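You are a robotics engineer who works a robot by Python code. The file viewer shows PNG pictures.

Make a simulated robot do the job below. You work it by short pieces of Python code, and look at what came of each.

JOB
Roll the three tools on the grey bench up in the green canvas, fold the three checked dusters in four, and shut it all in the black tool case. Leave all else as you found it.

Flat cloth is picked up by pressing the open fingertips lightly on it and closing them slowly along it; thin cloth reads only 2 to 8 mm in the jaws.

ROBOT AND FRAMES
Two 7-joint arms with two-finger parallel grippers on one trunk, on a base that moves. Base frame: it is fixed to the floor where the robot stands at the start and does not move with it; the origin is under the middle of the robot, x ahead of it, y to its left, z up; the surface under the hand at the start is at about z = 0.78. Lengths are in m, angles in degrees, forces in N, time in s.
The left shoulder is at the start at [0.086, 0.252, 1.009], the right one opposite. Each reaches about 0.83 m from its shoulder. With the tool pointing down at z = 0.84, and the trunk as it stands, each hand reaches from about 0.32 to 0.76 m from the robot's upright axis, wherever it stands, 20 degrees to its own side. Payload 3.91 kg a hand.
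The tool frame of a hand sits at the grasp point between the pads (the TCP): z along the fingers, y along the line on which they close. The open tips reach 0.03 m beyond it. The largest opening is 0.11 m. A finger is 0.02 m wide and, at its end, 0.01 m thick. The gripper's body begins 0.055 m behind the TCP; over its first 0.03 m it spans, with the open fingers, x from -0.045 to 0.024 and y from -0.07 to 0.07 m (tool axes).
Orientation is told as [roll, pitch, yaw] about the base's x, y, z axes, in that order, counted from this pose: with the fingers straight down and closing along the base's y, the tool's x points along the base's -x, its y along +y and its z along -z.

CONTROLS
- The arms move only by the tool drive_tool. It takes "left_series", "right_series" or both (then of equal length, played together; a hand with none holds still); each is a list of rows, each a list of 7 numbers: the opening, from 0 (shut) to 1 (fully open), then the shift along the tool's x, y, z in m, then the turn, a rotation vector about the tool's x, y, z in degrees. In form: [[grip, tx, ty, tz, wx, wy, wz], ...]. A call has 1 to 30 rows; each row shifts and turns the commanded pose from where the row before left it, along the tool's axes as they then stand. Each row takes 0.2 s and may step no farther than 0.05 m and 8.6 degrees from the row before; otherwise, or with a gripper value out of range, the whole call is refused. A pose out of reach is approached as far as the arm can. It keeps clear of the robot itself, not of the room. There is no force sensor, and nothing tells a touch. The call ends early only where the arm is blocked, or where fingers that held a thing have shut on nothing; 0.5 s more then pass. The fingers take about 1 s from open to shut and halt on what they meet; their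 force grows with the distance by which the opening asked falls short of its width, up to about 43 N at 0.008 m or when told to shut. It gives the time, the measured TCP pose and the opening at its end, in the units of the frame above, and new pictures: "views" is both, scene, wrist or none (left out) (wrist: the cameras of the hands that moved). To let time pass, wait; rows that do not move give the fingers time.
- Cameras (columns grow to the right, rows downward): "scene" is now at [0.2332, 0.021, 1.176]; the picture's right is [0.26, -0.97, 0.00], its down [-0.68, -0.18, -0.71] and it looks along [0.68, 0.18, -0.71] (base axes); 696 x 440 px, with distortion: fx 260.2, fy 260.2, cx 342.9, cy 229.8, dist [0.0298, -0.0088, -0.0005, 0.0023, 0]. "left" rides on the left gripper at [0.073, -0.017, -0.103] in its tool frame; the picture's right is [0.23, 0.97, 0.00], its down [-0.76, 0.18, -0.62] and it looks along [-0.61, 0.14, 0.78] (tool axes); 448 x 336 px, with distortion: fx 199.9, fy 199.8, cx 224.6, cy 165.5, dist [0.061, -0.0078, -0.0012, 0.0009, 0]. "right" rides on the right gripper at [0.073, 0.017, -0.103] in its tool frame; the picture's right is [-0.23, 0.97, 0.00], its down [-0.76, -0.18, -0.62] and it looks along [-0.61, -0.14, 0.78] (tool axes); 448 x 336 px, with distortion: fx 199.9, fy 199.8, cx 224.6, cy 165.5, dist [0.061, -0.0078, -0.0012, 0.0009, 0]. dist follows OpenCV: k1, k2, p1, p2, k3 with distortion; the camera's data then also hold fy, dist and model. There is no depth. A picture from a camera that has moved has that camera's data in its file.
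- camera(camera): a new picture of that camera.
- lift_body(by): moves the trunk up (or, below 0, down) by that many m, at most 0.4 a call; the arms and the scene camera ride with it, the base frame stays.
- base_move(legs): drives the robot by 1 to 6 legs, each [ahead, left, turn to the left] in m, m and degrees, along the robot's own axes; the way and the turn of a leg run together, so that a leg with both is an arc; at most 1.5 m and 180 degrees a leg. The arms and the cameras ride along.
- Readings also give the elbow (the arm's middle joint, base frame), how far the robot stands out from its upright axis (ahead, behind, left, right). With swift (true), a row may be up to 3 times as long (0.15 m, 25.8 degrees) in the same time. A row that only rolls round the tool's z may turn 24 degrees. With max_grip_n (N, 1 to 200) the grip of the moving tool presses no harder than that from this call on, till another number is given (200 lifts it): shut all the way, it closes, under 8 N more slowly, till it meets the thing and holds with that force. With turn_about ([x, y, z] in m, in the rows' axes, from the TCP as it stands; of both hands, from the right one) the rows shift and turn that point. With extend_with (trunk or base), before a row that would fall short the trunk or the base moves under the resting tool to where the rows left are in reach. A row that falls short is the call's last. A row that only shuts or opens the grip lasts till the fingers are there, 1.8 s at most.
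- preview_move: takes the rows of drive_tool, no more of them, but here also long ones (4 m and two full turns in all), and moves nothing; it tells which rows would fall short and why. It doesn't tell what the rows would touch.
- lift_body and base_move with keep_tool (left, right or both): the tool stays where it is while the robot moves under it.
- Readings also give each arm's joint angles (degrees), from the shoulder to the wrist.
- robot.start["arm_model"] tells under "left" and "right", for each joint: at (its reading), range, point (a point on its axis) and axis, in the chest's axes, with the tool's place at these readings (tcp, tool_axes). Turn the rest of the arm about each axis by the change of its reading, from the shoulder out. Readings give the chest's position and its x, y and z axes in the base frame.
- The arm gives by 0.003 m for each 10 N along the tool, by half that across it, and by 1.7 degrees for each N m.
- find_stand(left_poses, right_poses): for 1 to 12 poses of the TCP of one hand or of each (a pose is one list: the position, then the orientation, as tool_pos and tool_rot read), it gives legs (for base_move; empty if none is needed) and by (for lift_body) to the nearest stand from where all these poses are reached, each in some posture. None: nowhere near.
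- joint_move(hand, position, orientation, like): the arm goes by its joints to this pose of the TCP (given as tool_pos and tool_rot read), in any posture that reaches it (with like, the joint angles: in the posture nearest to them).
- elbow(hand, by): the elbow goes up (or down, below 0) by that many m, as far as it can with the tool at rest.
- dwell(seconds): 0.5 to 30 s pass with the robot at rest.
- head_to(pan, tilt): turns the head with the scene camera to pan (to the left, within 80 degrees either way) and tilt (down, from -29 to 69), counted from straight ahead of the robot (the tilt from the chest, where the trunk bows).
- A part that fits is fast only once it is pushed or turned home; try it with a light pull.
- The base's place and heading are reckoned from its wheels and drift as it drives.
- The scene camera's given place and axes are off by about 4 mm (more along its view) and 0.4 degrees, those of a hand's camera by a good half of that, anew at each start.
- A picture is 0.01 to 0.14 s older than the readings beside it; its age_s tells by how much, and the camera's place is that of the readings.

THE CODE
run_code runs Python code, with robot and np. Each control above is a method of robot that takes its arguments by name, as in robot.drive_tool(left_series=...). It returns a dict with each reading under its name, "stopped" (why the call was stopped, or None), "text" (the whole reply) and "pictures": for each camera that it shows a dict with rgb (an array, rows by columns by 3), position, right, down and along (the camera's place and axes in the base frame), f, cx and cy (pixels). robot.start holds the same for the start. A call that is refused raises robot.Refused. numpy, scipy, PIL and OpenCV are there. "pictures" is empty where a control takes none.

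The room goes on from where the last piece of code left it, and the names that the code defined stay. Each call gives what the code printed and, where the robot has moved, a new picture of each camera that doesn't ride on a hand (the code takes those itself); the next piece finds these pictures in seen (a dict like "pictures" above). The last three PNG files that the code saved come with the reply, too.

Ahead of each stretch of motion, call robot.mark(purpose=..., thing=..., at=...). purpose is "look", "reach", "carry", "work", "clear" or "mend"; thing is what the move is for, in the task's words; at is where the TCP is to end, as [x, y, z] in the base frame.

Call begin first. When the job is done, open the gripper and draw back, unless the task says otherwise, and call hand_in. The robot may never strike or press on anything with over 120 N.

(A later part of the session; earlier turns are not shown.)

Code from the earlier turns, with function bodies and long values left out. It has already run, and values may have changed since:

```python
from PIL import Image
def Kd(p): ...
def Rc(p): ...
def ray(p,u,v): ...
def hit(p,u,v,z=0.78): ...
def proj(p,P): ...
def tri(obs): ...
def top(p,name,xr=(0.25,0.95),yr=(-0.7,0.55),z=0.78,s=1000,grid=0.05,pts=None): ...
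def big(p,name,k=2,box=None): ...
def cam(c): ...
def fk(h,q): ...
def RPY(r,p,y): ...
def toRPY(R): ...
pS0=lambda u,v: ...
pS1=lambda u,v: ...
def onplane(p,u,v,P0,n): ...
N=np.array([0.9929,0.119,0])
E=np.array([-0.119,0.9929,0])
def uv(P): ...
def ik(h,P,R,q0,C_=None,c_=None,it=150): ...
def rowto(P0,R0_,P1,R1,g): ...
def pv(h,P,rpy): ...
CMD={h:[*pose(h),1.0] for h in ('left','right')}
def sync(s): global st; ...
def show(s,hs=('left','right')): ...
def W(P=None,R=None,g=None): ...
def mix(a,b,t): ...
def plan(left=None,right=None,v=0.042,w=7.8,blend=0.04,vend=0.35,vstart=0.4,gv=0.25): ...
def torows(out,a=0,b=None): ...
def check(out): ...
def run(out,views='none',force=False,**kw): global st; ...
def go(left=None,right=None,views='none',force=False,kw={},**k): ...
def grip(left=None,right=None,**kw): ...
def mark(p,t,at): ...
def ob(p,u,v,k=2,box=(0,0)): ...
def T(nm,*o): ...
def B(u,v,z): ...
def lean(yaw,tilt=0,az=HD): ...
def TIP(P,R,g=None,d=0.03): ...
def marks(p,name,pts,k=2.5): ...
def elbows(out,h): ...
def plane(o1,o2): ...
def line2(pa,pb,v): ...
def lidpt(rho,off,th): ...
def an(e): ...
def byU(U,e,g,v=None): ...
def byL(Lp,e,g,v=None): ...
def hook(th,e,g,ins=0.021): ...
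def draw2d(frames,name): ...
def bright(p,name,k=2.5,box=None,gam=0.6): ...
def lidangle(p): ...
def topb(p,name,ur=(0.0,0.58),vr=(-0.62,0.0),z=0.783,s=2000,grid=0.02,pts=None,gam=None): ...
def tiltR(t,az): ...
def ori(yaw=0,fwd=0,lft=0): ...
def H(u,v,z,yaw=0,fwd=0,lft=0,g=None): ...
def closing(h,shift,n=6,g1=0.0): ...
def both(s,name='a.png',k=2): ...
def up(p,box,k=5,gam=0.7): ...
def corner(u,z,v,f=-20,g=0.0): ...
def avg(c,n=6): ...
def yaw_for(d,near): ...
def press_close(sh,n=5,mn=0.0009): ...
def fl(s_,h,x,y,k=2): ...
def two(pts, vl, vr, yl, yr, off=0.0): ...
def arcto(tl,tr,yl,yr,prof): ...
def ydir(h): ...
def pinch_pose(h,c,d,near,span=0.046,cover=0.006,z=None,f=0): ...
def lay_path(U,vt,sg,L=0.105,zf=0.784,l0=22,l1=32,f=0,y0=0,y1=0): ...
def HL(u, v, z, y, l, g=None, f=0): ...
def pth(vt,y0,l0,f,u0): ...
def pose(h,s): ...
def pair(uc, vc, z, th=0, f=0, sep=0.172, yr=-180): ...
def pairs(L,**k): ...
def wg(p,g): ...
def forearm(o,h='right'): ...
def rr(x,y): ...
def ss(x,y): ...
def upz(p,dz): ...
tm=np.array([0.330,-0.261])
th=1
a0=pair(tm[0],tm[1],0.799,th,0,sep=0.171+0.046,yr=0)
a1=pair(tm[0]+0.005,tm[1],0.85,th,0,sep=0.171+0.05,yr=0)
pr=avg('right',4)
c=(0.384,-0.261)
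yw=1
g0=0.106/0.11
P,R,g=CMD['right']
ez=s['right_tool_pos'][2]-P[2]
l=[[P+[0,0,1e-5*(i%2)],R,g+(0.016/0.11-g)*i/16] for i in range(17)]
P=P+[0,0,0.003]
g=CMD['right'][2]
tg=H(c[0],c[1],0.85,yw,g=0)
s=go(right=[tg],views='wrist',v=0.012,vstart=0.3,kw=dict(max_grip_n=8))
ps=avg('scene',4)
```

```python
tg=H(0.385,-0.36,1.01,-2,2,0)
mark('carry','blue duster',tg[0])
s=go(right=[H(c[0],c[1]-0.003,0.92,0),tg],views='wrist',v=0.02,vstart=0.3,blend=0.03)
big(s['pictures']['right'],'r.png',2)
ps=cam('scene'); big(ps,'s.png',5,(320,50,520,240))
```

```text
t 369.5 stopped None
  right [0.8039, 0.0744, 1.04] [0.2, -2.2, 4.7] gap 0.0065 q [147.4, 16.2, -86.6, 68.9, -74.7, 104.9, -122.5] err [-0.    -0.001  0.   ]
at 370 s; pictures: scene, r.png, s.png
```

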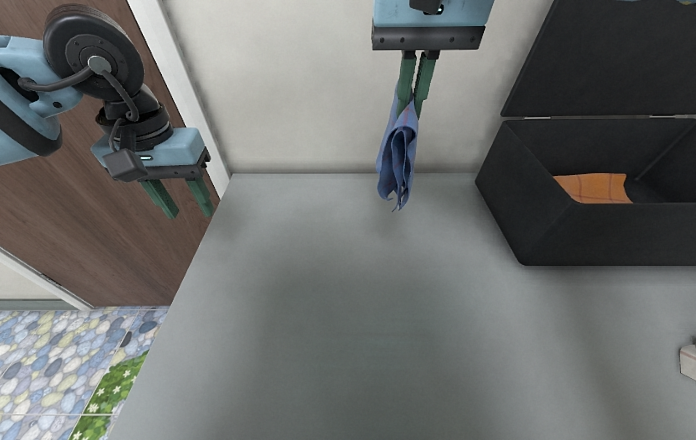

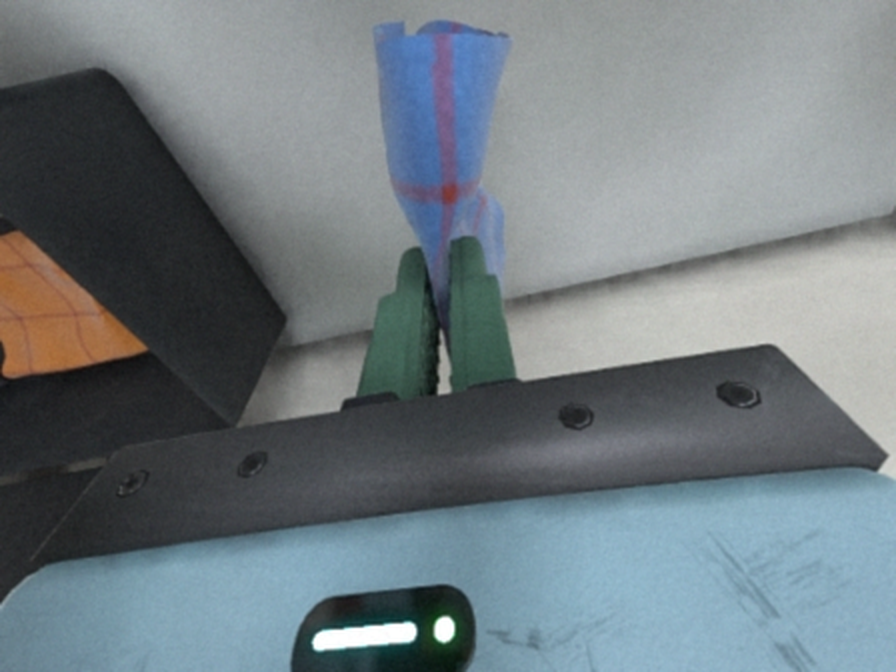

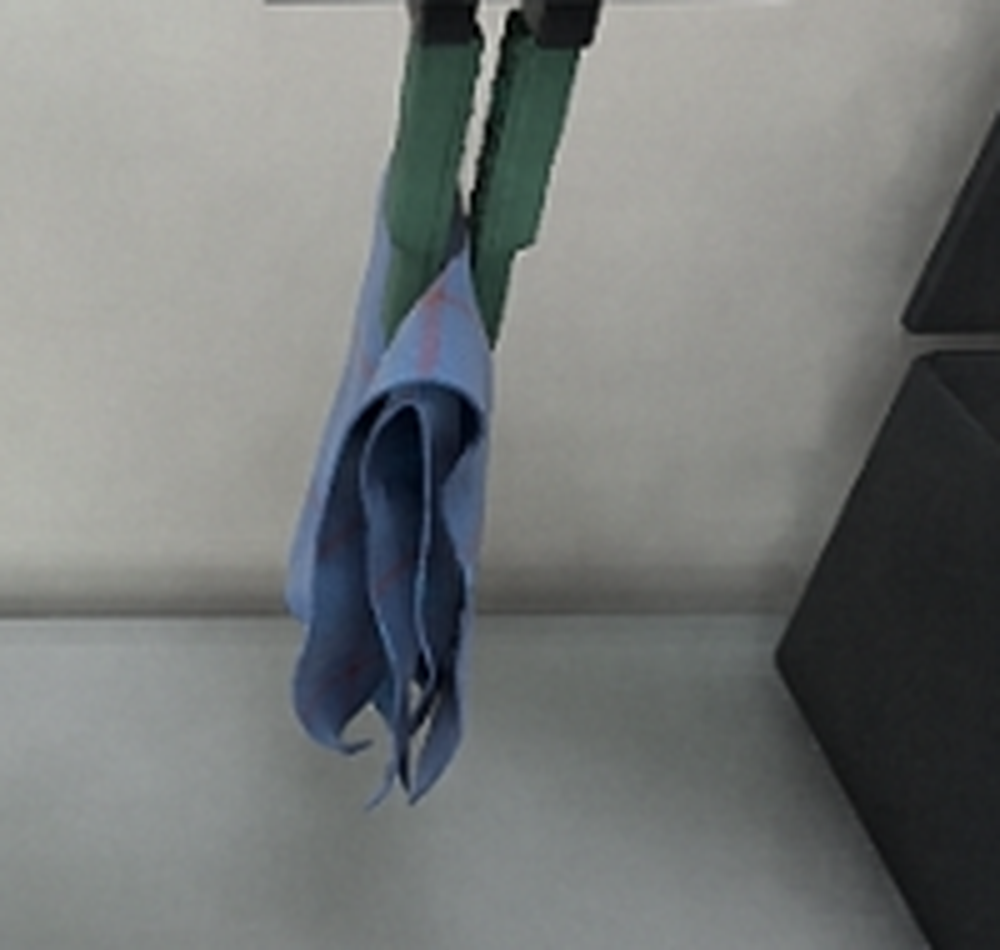

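```python
y0,ye,l0,le=-5,-11,-16,-18
pre=[HL(0.385,-0.45,1.075,-4,0,f=4),HL(0.39,-0.54,1.085,-6,0,f=5),HL(0.42,-0.655,1.08,-8,-3,f=5),HL(0.44,-0.668,1.01,y0-1,-8,f=2),HL(0.445,-0.635,0.925,y0,l0)]
lay=[HL(0.445,-0.628,0.905,y0,l0),HL(0.445,-0.655,0.873,y0-1,l0),HL(0.444,-0.703,0.83,ye*0.85,le),HL(0.442,-0.732,0.81,ye,le)]
o=plan(right=pre+lay,v=0.04); print(check(o)[:200])
mark('carry','blue duster',lay[-1][0])
s=go(right=pre,views='wrist',v=0.024,vstart=0.3)
print(uv(s['right_elbow']))
pr=avg('right',3); bright(pr,'r.png',2.5)
ps=cam('scene'); Image.fromarray(up(ps,(470,40,696,270),4.5,0.6)).save('s.png')
```

```text
every row is in reach
t 375.4 stopped None
  right [0.8968, -0.1995, 0.9532] [16.1, 0.2, 1.9] gap 0.0065 q [136.0, 43.7, -85.4, 55.8, -74.7, 99.2, -159.4] err [-0.001 -0.001 -0.001]
[ 0.142 -0.731  1.06 ]
at 376 s; pictures: scene, r.png, s.png
```

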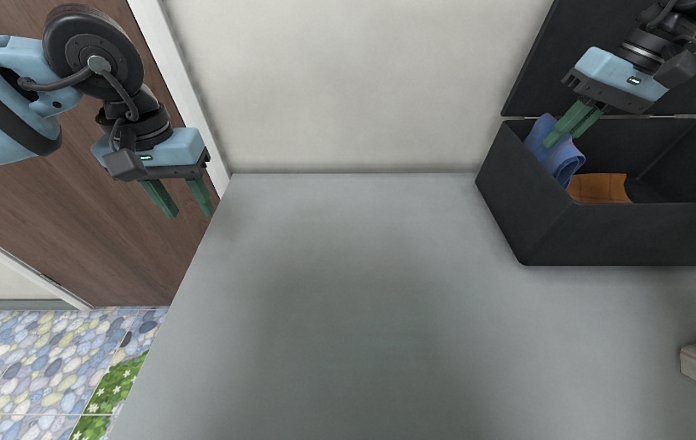

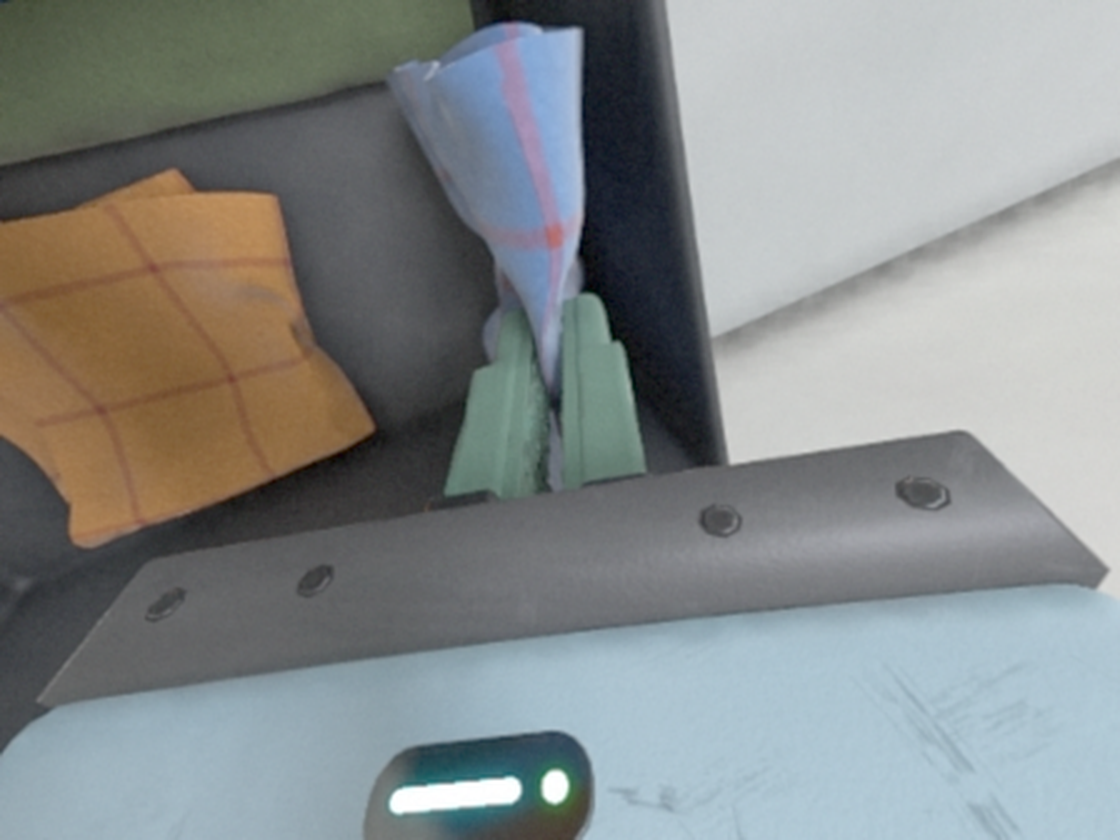

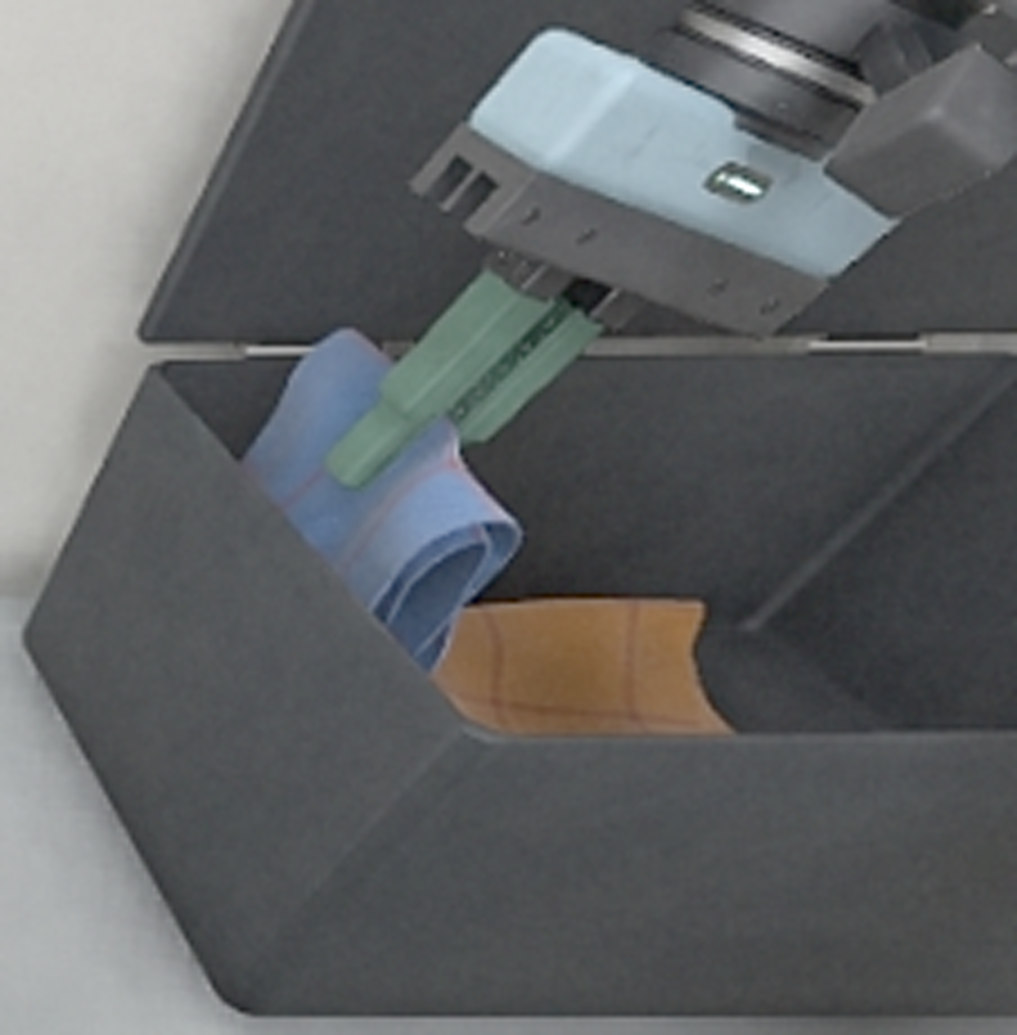

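```python
lay=[HL(0.447,-0.626,0.907,y0,l0),HL(0.448,-0.653,0.875,y0-1,l0),HL(0.447,-0.70,0.832,ye*0.85,le),HL(0.445,-0.729,0.811,ye,le)]
o=plan(right=lay,v=0.018,vstart=0.3,blend=0.02); print(check(o)[:200]); print(forearm(o)[-1])
s=run(o,views='wrist'); print(uv(s['right_elbow']))
pr=avg('right',4); bright(pr,'r.png',2.5)
```

```text
every row is in reach
[   0.126   -0.755    1.001    0.432   -0.795    1.02    -0.778    1.012 -170.       0.   ]
t 379.7 stopped None
  right [0.9076, -0.2936, 0.8396] [18.1, 0.3, -4.2] gap 0.0063 q [124.1, 49.1, -84.6, 47.0, -75.7, 90.1, -170.7] err [-0.    -0.001  0.   ]
[ 0.127 -0.755  1.007]
at 380 s; pictures: scene, r.png
```

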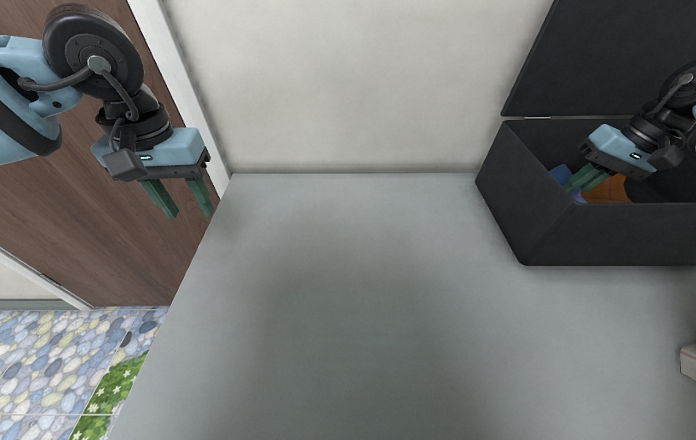

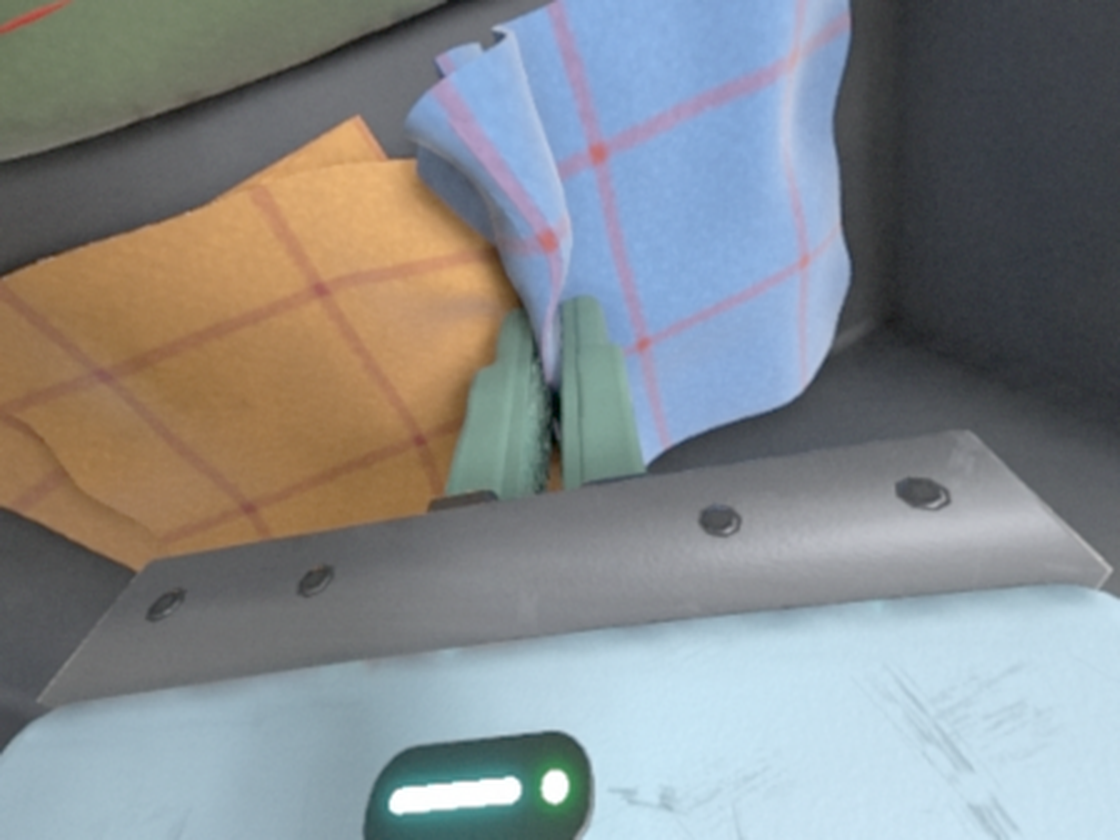

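```python
g1=0.024/0.11
path=[HL(0.445,-0.731,0.814,ye,le,g1),HL(0.443,-0.756,0.836,-14,-14,g1),HL(0.438,-0.768,0.875,-16,-8,g1),HL(0.40,-0.76,0.965,-25,0,0.4)]
o=plan(right=path,v=0.02,vstart=0.3,blend=0.015); print(check(o)[:200]); print(forearm(o)[:,7].min())
mark('clear','blue duster',path[-1][0])
s=go(right=path[:1],gv=0.08,kw=dict(max_grip_n=200))
s=go(right=path[1:],views='wrist',v=0.02,vstart=0.3,blend=0.015)
pr=avg('right',5); bright(pr,'r.png',2.5)
topb(pr,'t.png',(0.28,0.56),(-0.98,-0.56),z=0.795,s=2600,gam=0.6)
```

```text
every row is in reach
1.0105987242904928
t 380.9 stopped None
  right [0.9071, -0.295, 0.8419] [18.1, -0.2, -4.1] gap 0.0245 q [124.2, 49.6, -84.5, 47.6, -75.9, 89.9, -170.6] err [-0.001  0.    -0.001]
t 383.7 stopped None
  right [0.8668, -0.3203, 0.9949] [-0.1, 0.0, -18.3] gap 0.045 q [143.5, 50.9, -89.9, 56.8, -88.2, 108.6, -148.6] err [-0.001 -0.    -0.   ]
at 384 s; pictures: scene, r.png, t.png
```

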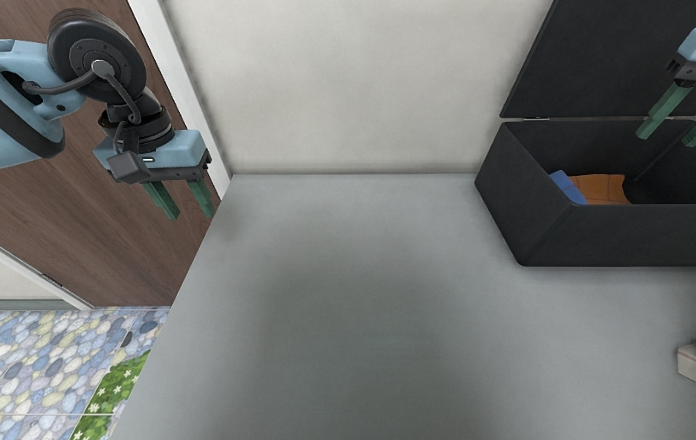

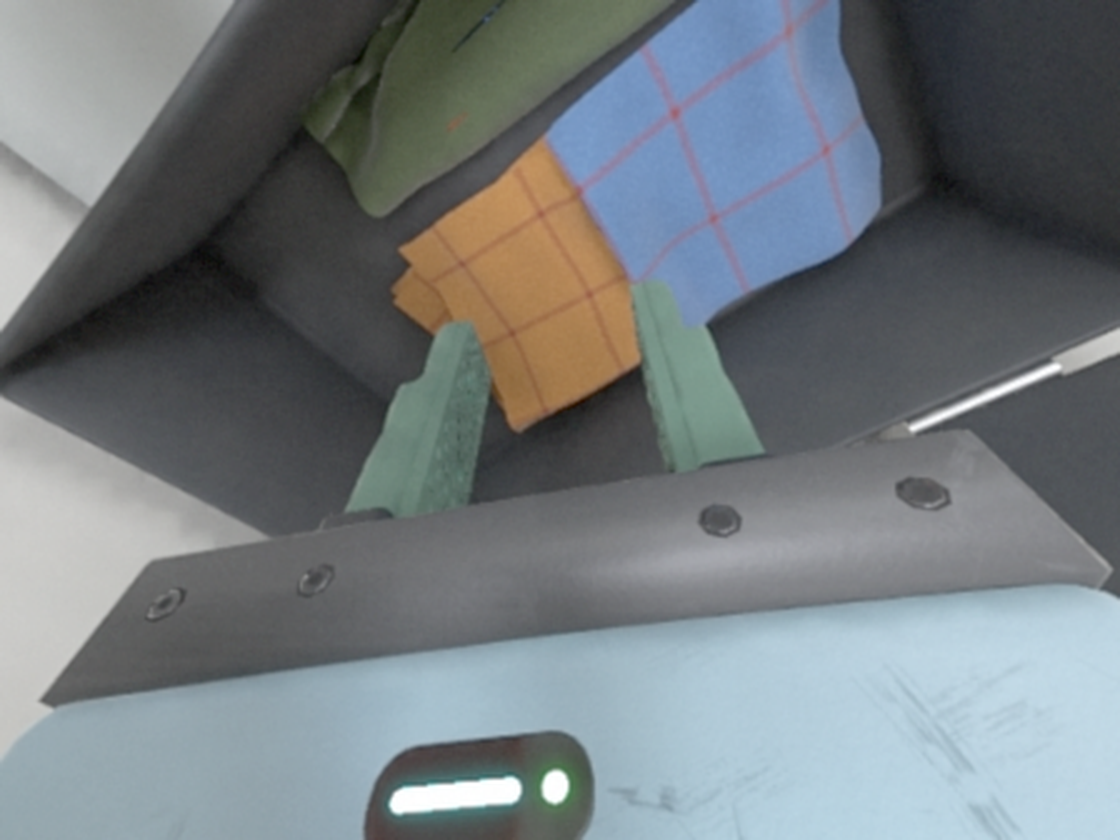

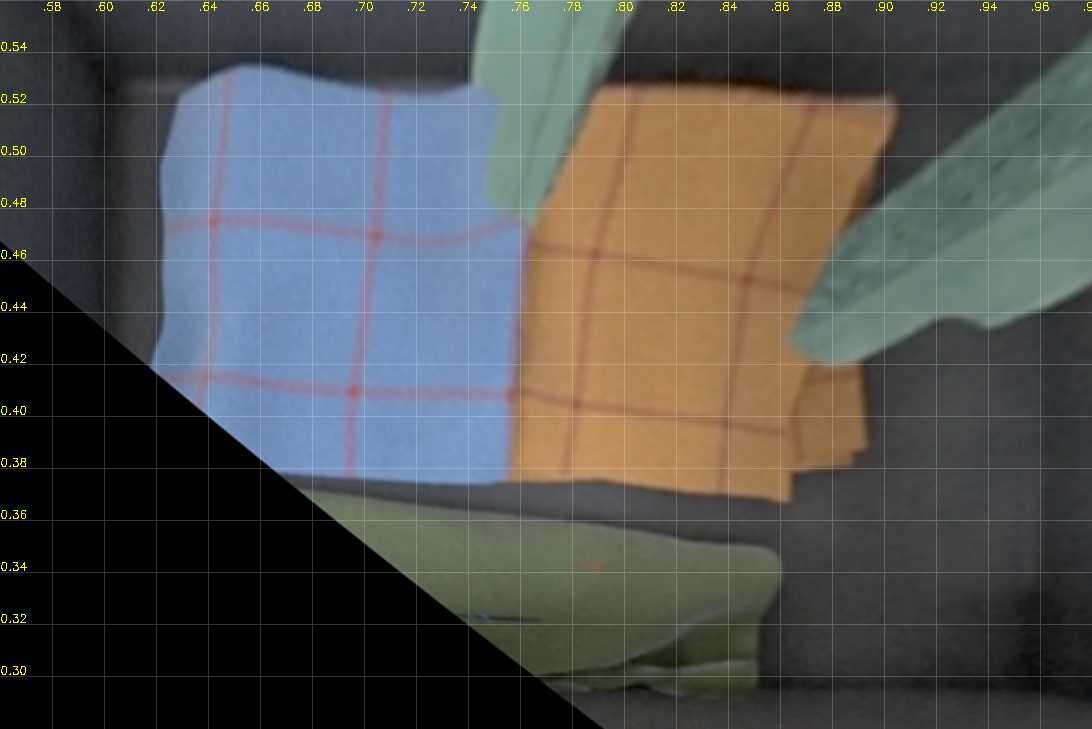

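```python
s2=robot.head_to(pan=-35,tilt=46); st=s2
for k in ['chest position','robot x, y, heading','trunk travel left (down, up)','left_tool_pos','right_tool_pos']: print(k,s2[k])
print(CMD['left'][0],CMD['right'][0])
ps=avg('scene',8)
topb(ps,'t2.png',(0.02,0.30),(-1.0,-0.66),z=0.784,s=3400,gam=0.9)
Image.fromarray(up(ps,(460,180,580,280),9,0.9)).save('s.png')
```

```text
chest position [0.2816, 0.1017, 1.0243]
robot x, y, heading [0.2161, 0.0928, 7.1]
trunk travel left (down, up) [-0.269, 0.245]
left_tool_pos [0.7114, 0.3962, 0.9099]
right_tool_pos [0.8668, -0.3204, 0.995]
[0.711 0.396 0.91 ] [ 0.868 -0.32   0.995]
at 385 s; pictures: scene, t2.png, s.png
```

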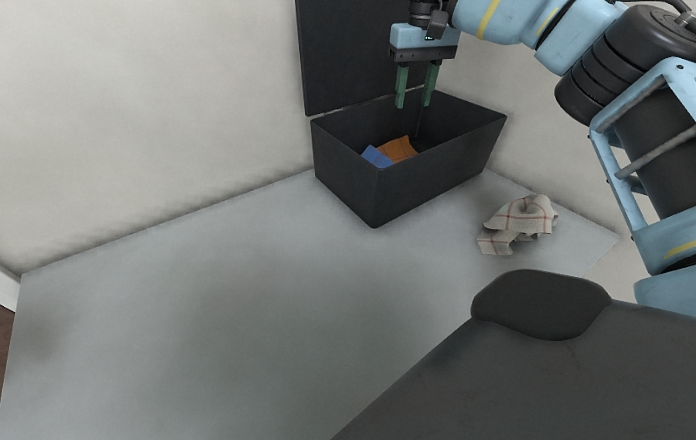

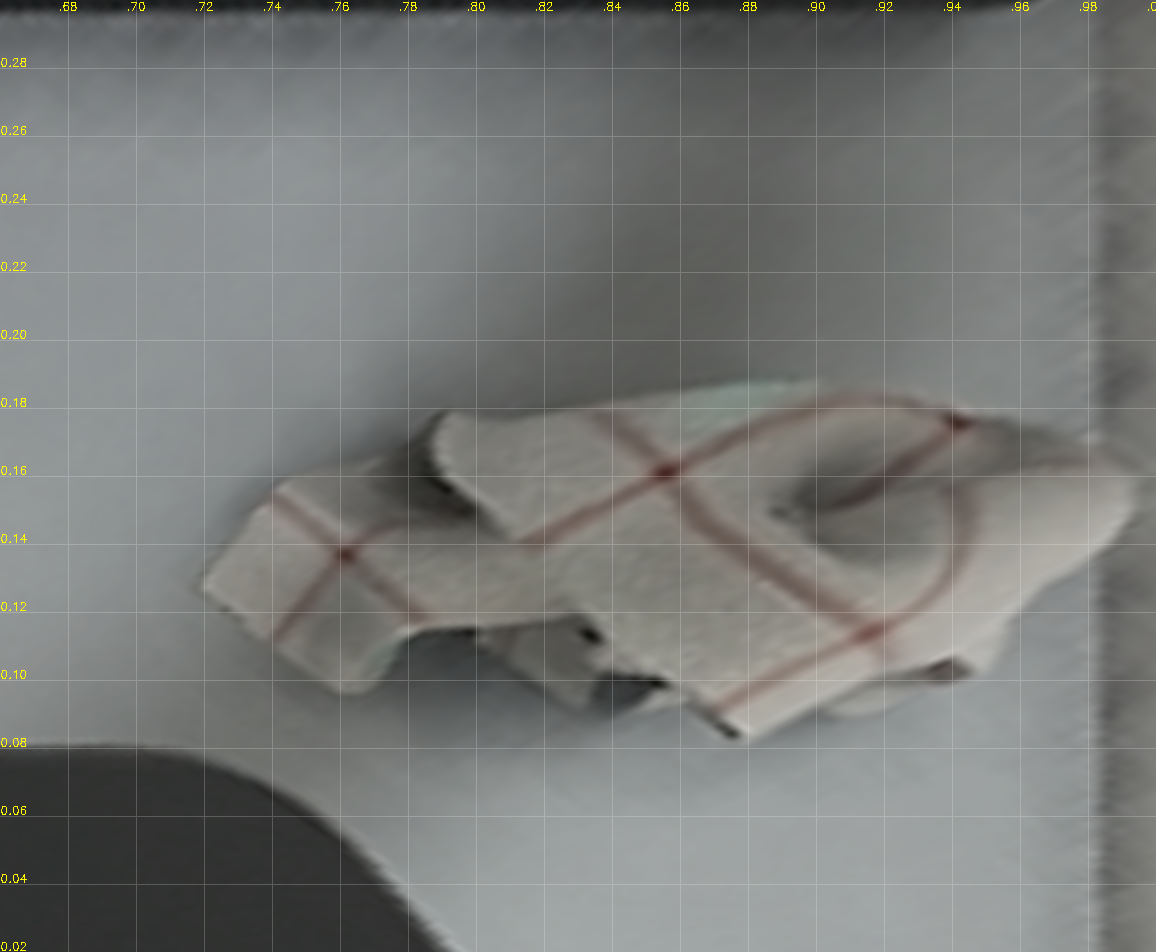

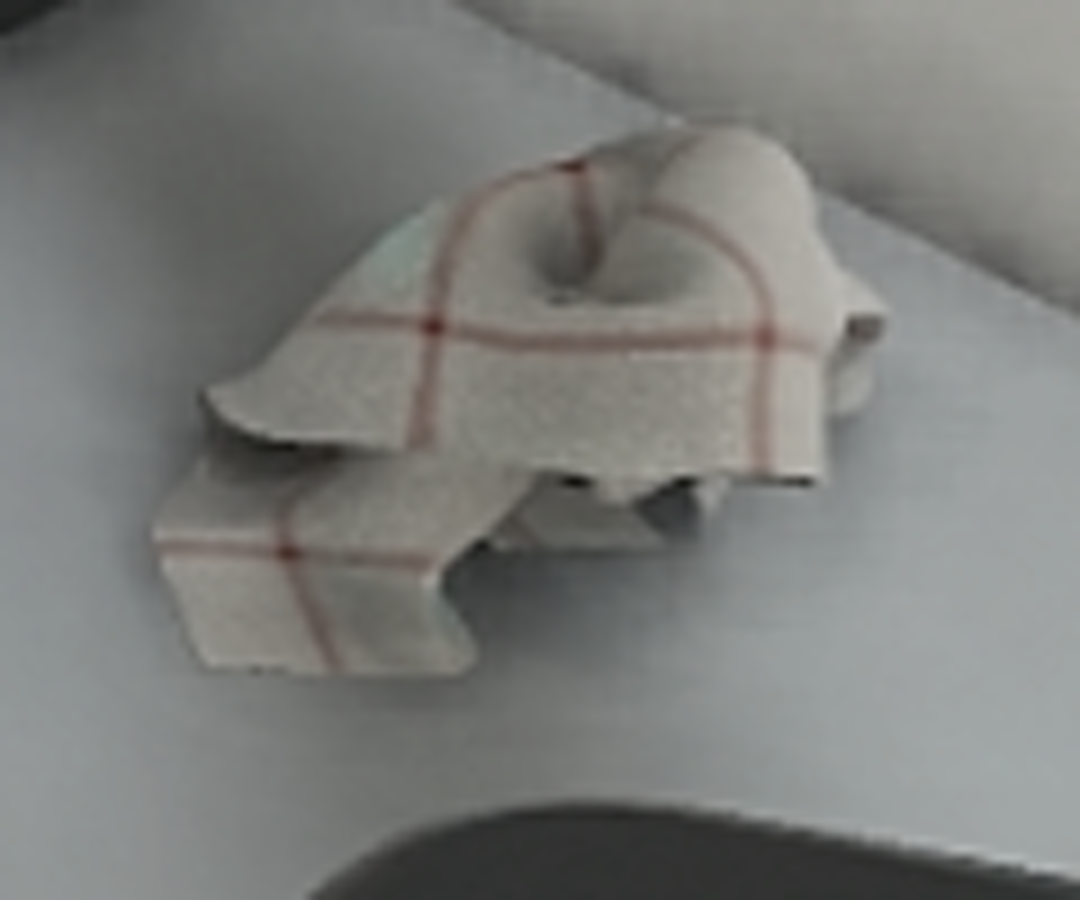

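```python
tg=H(0.125,-0.745,0.865,-40,g=0.45)
o=plan(right=[H(0.25,-0.75,0.97,-35,g=0.45),H(0.14,-0.745,0.91,-40),tg],blend=0.05); print(check(o)[:200]); print(elbows(o,'right')[::2])
mark('reach','white duster',H(0.125,-0.745,0.782)[0])
s=run(o,views='wrist')
pr=avg('right',6); Image.fromarray(up(pr,(60,0,380,200),3.8,0.9)[::-1,::-1]).save('r.png')
topb(pr,'t.png',(0.06,0.26),(-0.92,-0.68),z=0.784,s=4500,gam=0.9)
```

```text
every row is in reach
[[   0.086   -0.781    1.082    0.     144.039   55.742  -89.232   65.505  -86.972  109.405 -142.933]
 [   0.022   -0.823    1.067    0.     146.23    69.082  -87.443   87.766  -82.908  112.553 -127.762]
 [  -0.045   -0.849    1.046    0.     151.297   81.909  -90.756  106.322  -78.76   113.    -116.78 ]
 [  -0.113   -0.858    1.012    0.     150.588   95.019  -91.43   121.82   -78.698  111.452 -111.412]
 [  -0.149   -0.855    0.995    0.     147.725  101.778  -95.092  128.194  -82.825  106.252 -112.245]]
t 387.3 stopped None
  right [0.5915, -0.3378, 0.8949] [0.0, 0.0, -32.9] gap 0.049 q [140.6, 101.8, -87.3, 128.3, -81.3, 105.8, -112.5] err [-0.001  0.    -0.   ]
at 387 s; pictures: scene, r.png, t.png
```

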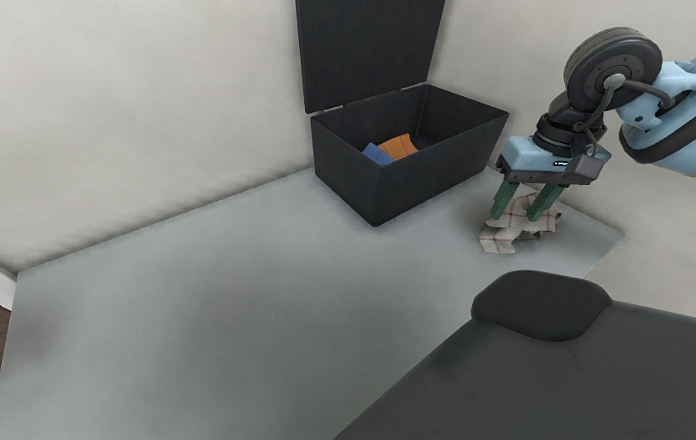

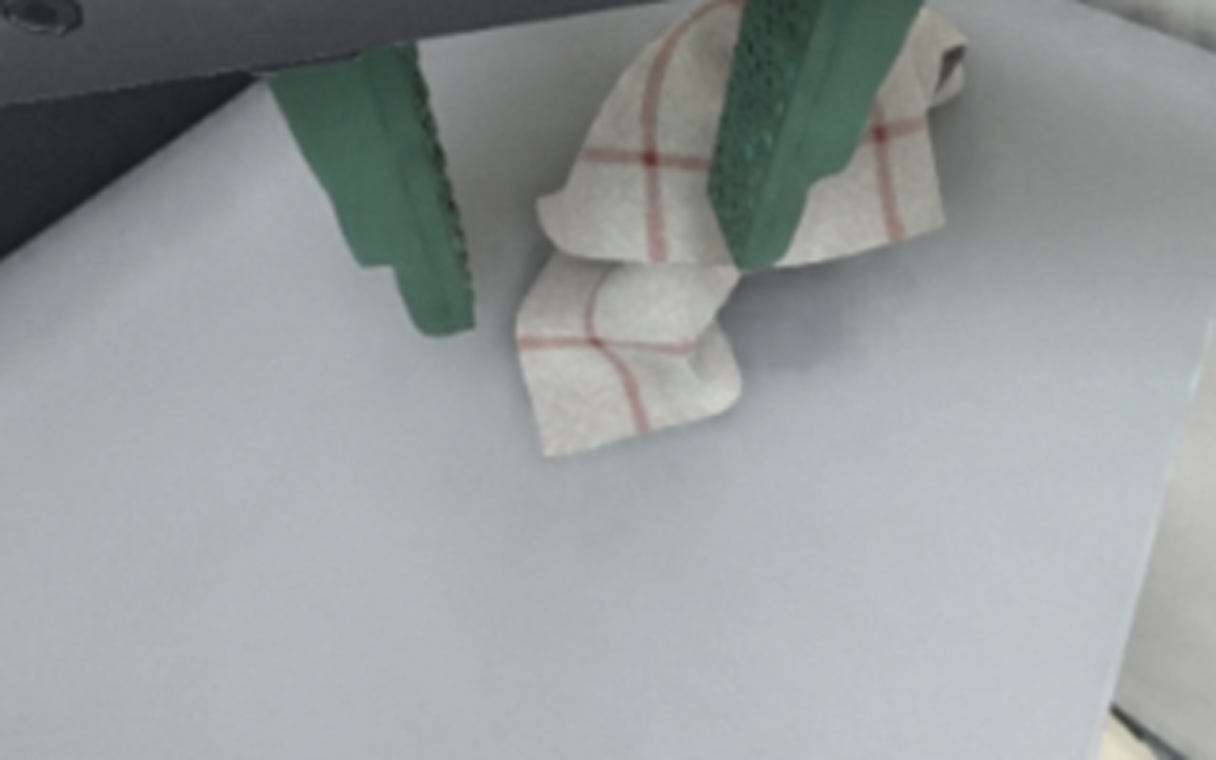

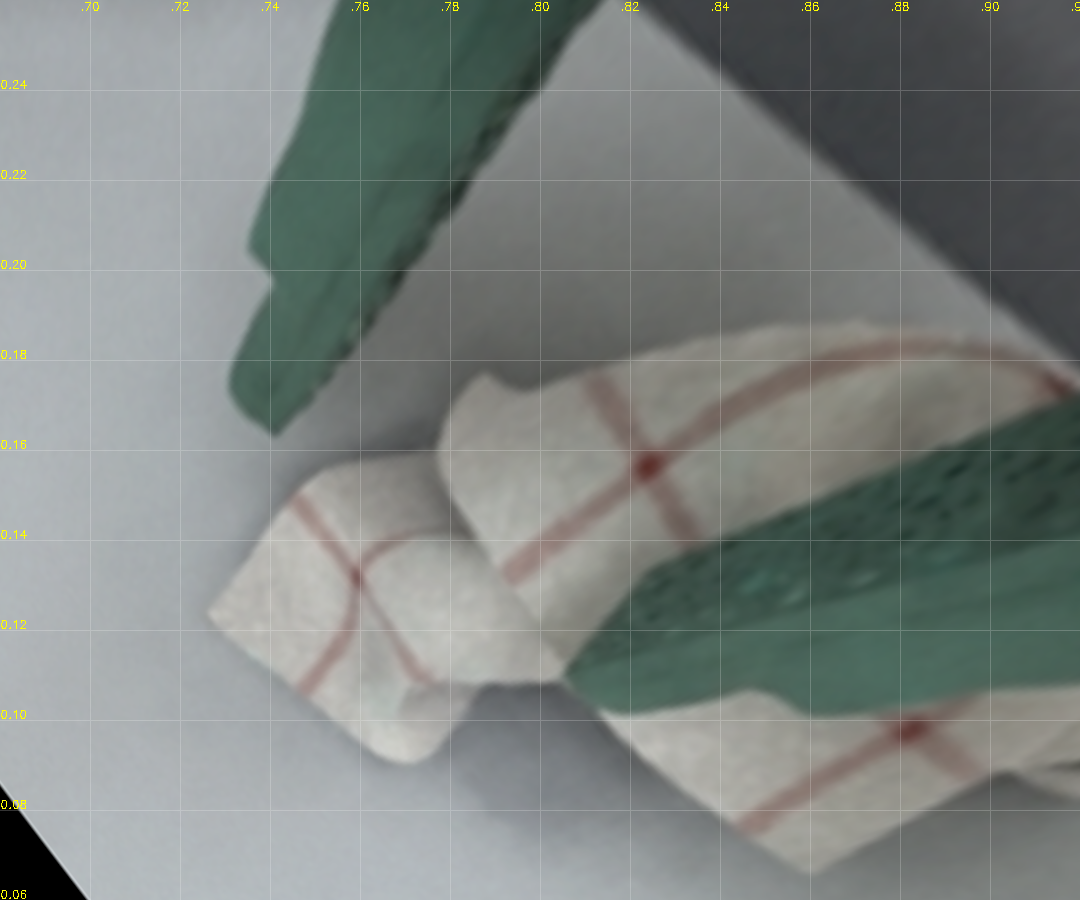

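```python
A=np.array([0.124,-0.726]); e2=np.array([-0.63,-0.78]); e1=np.array([0.78,-0.62])
pp,sh=pinch_pose('right',A+0.014*e1,e2,-39,0.046,0.004)
s=go(right=[upz(pp,0.025),pp],vend=0.15,blend=0.008,v=0.03)
mark('work','white duster',pp[0]+sh)
s=press_close({'right':sh},10)
big(s['pictures']['right'],'r0.png',2)
if s['right_finger_gap']>0.0015:
    s=go(right=[(CMD['right'][0]+0.025*E+0.01*N+[0,0,0.03],None,None)],views='wrist',v=0.012,vstart=0.3)
    big(s['pictures']['right'],'r.png',2)
```

```text
t 388.6 stopped None
  right [0.5863, -0.3491, 0.8131] [-0.4, -0.2, -32.4] gap 0.0457 q [131.5, 105.9, -95.7, 129.7, -91.5, 91.5, -116.8] err [-0.001  0.     0.003]
t 391.3 stopped None
  right [0.5752, -0.3678, 0.8127] [0.1, -0.2, -32.1] gap 0.003 q [133.2, 109.7, -96.6, 128.9, -91.7, 92.0, -121.7] err [0.    0.001 0.003]
t 392.7 stopped None
  right [0.5808, -0.3423, 0.8404] [0.1, -0.1, -32.2] gap 0.003 q [136.9, 106.3, -94.5, 131.3, -88.1, 96.9, -115.6] err [-0.001  0.001  0.001]
at 393 s; pictures: scene, r0.png, r.png
```

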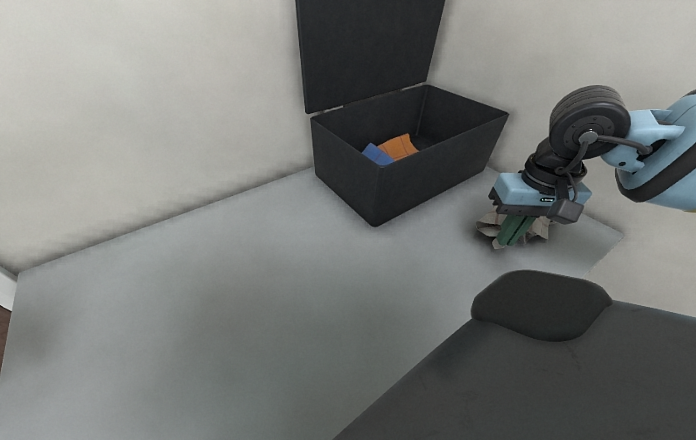

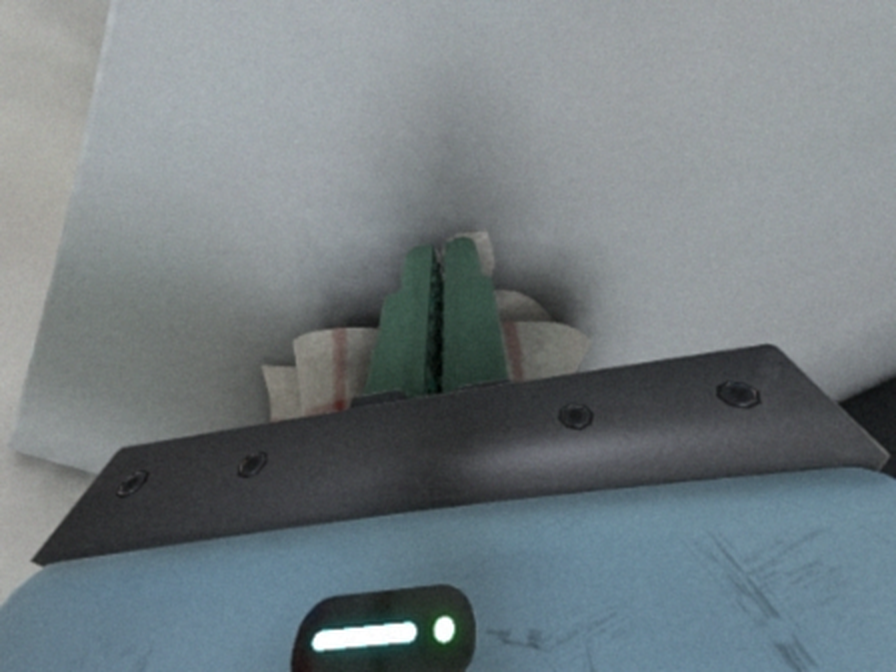

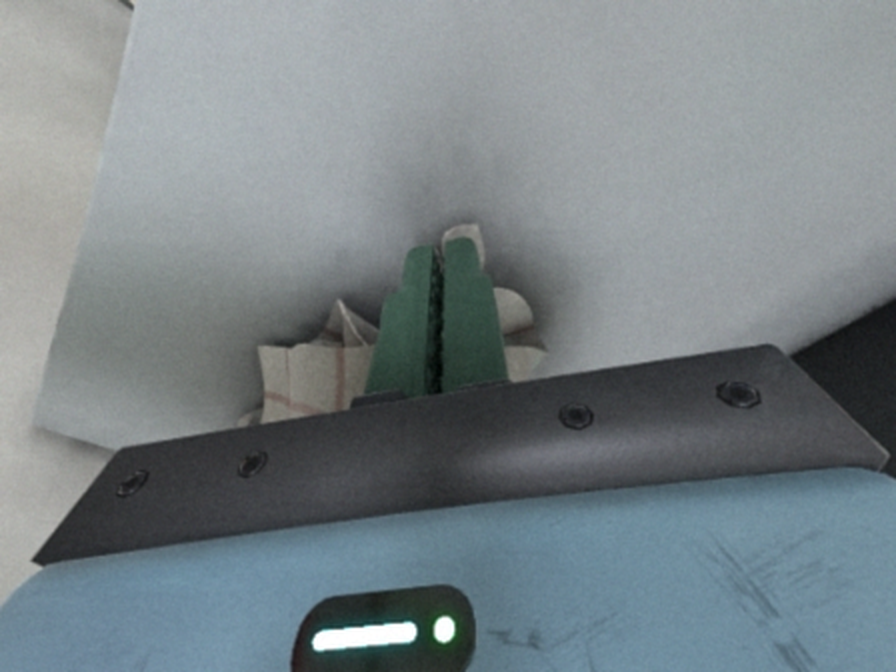

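```python
pts=[(0.165,-0.58,0.86,-50),(0.215,-0.37,0.86,-70),(0.31,-0.225,0.835,-90)]
o=plan(right=[H(u,v,z,y) for u,v,z,y in pts],v=0.028,blend=0.07,vstart=0.3)
print(len(o['right']),check(o)[:200])
mark('work','white duster',o['right'][-1][0])
s=run(o,views='wrist')
st=robot.head_to(pan=-8,tilt=48)
ps=avg('scene',5); topb(ps,'t.png',(0.04,0.44),(-0.70,-0.14),z=0.783,s=2200,gam=0.9)
```

```text
22 every row is in reach
t 397.6 stopped None
  right [0.7142, 0.2007, 0.8651] [0.0, 0.1, -83.1] gap 0.0025 q [136.2, 4.4, -96.6, 82.8, -78.4, 85.7, -12.5] err [-0.  0.  0.]
at 399 s; pictures: scene, t.png
```

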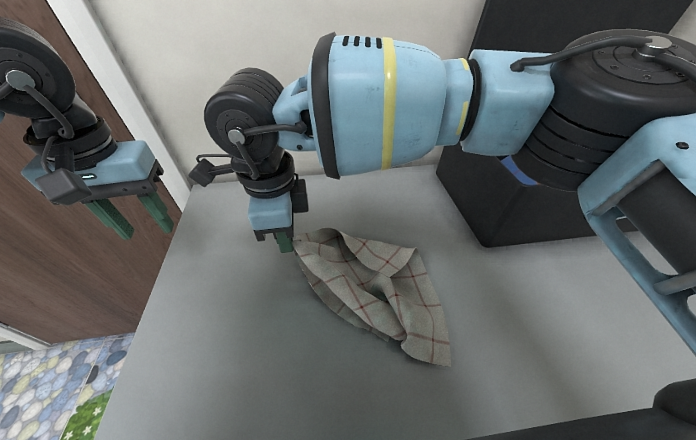

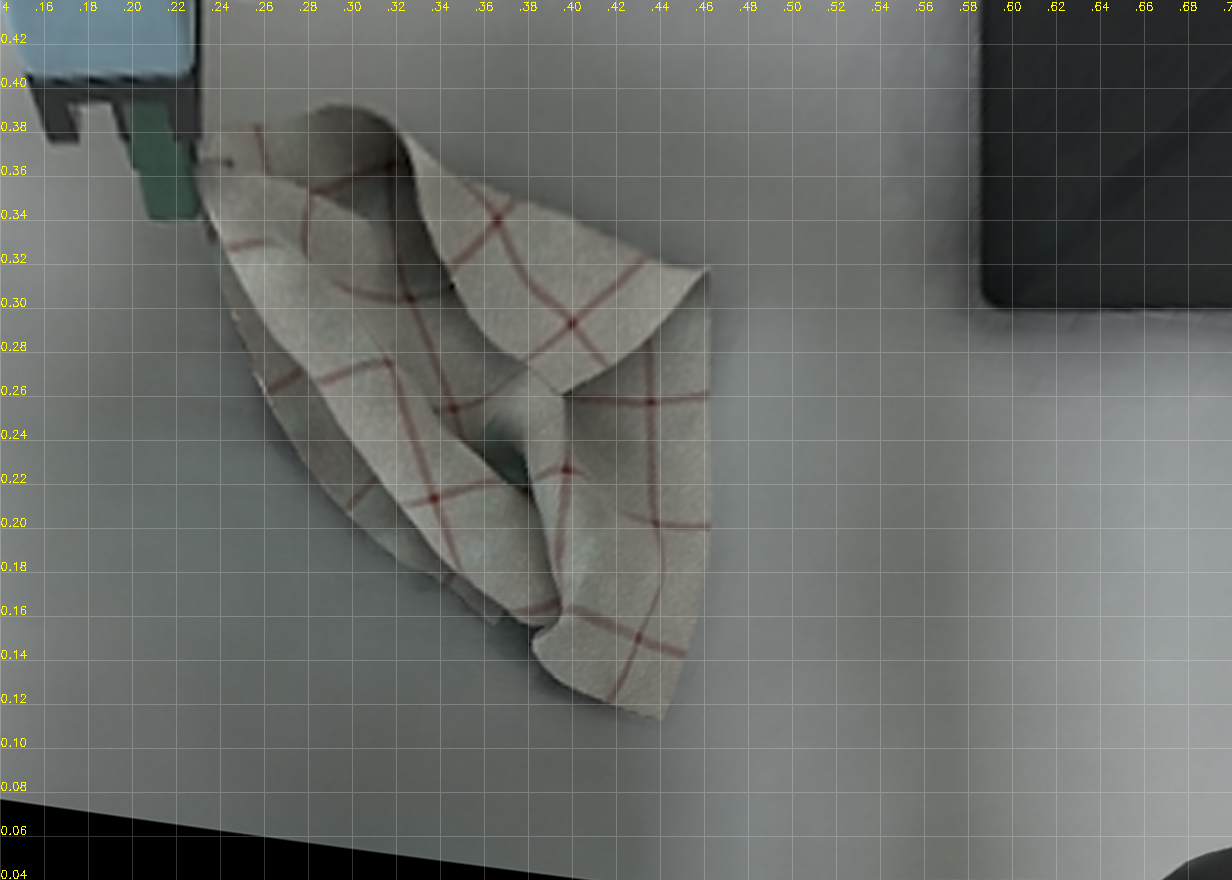

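```python
ps=avg('scene',8); Image.fromarray(up(ps,(280,215,470,380),6.5,0.6)).save('s.png')
pr=avg('right',5); Image.fromarray(up(pr,(40,40,400,220),3.4,0.7)[::-1,::-1]).save('r.png')
```

```text
at 399 s; pictures: s.png, r.png
```

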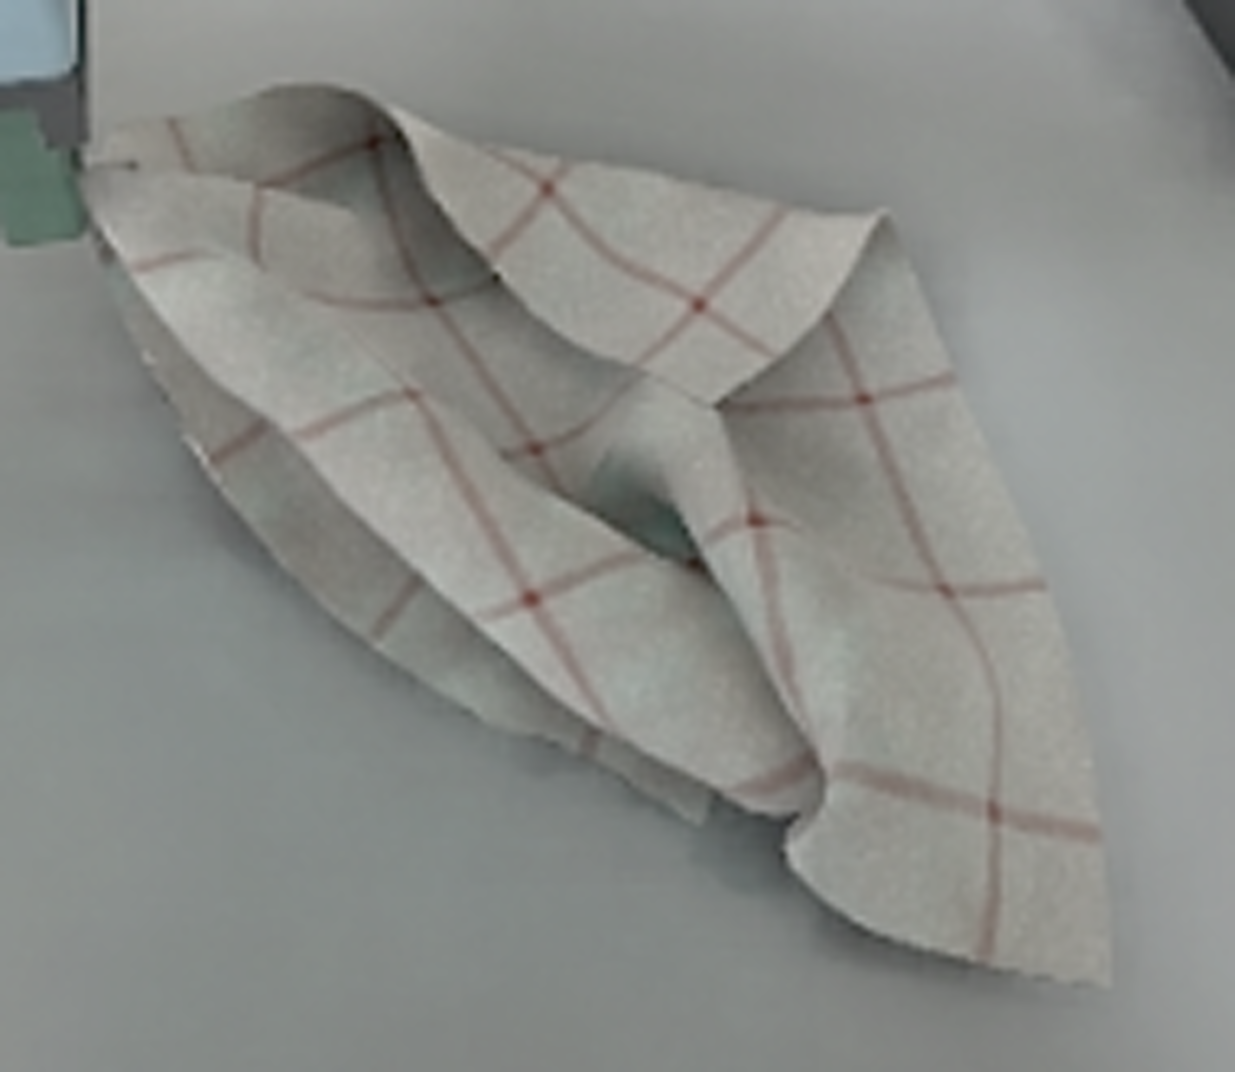

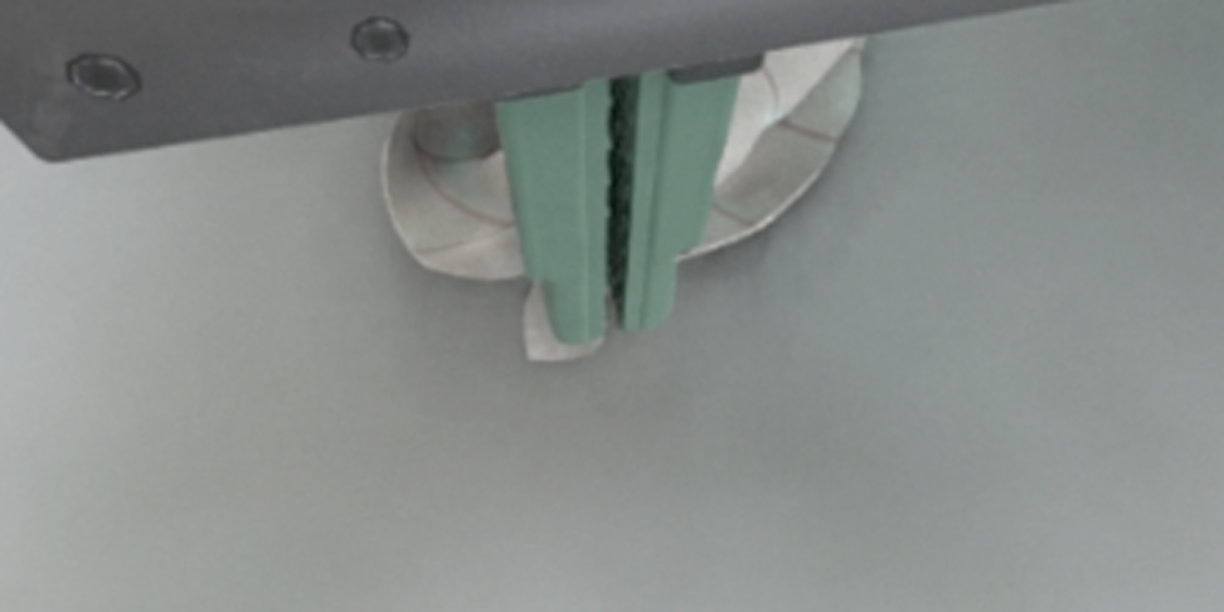

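```python
pts=[(0.375,-0.20,0.825,-105),(0.455,-0.225,0.81,-120),(0.485,-0.30,0.80,-135)]
o=plan(right=[H(u,v,z,y,2) for u,v,z,y in pts],v=0.024,blend=0.05,vstart=0.3)
print(len(o['right']),check(o)[:200])
mark('work','white duster',o['right'][-1][0])
s=run(o,views='wrist')
ps=avg('scene',6); topb(ps,'t.png',(0.10,0.56),(-0.58,-0.10),z=0.783,s=2400,gam=0.7)
big(s['pictures']['right'],'r.png',2)
```

```text
11 every row is in reach
t 401.7 stopped None
  right [0.8959, 0.1458, 0.8299] [1.6, 1.4, -128.3] gap 0.0027 q [128.8, -5.4, -99.9, 32.2, -80.8, 86.1, -7.7] err [-0.    -0.001 -0.   ]
at 402 s; pictures: scene, t.png, r.png
```

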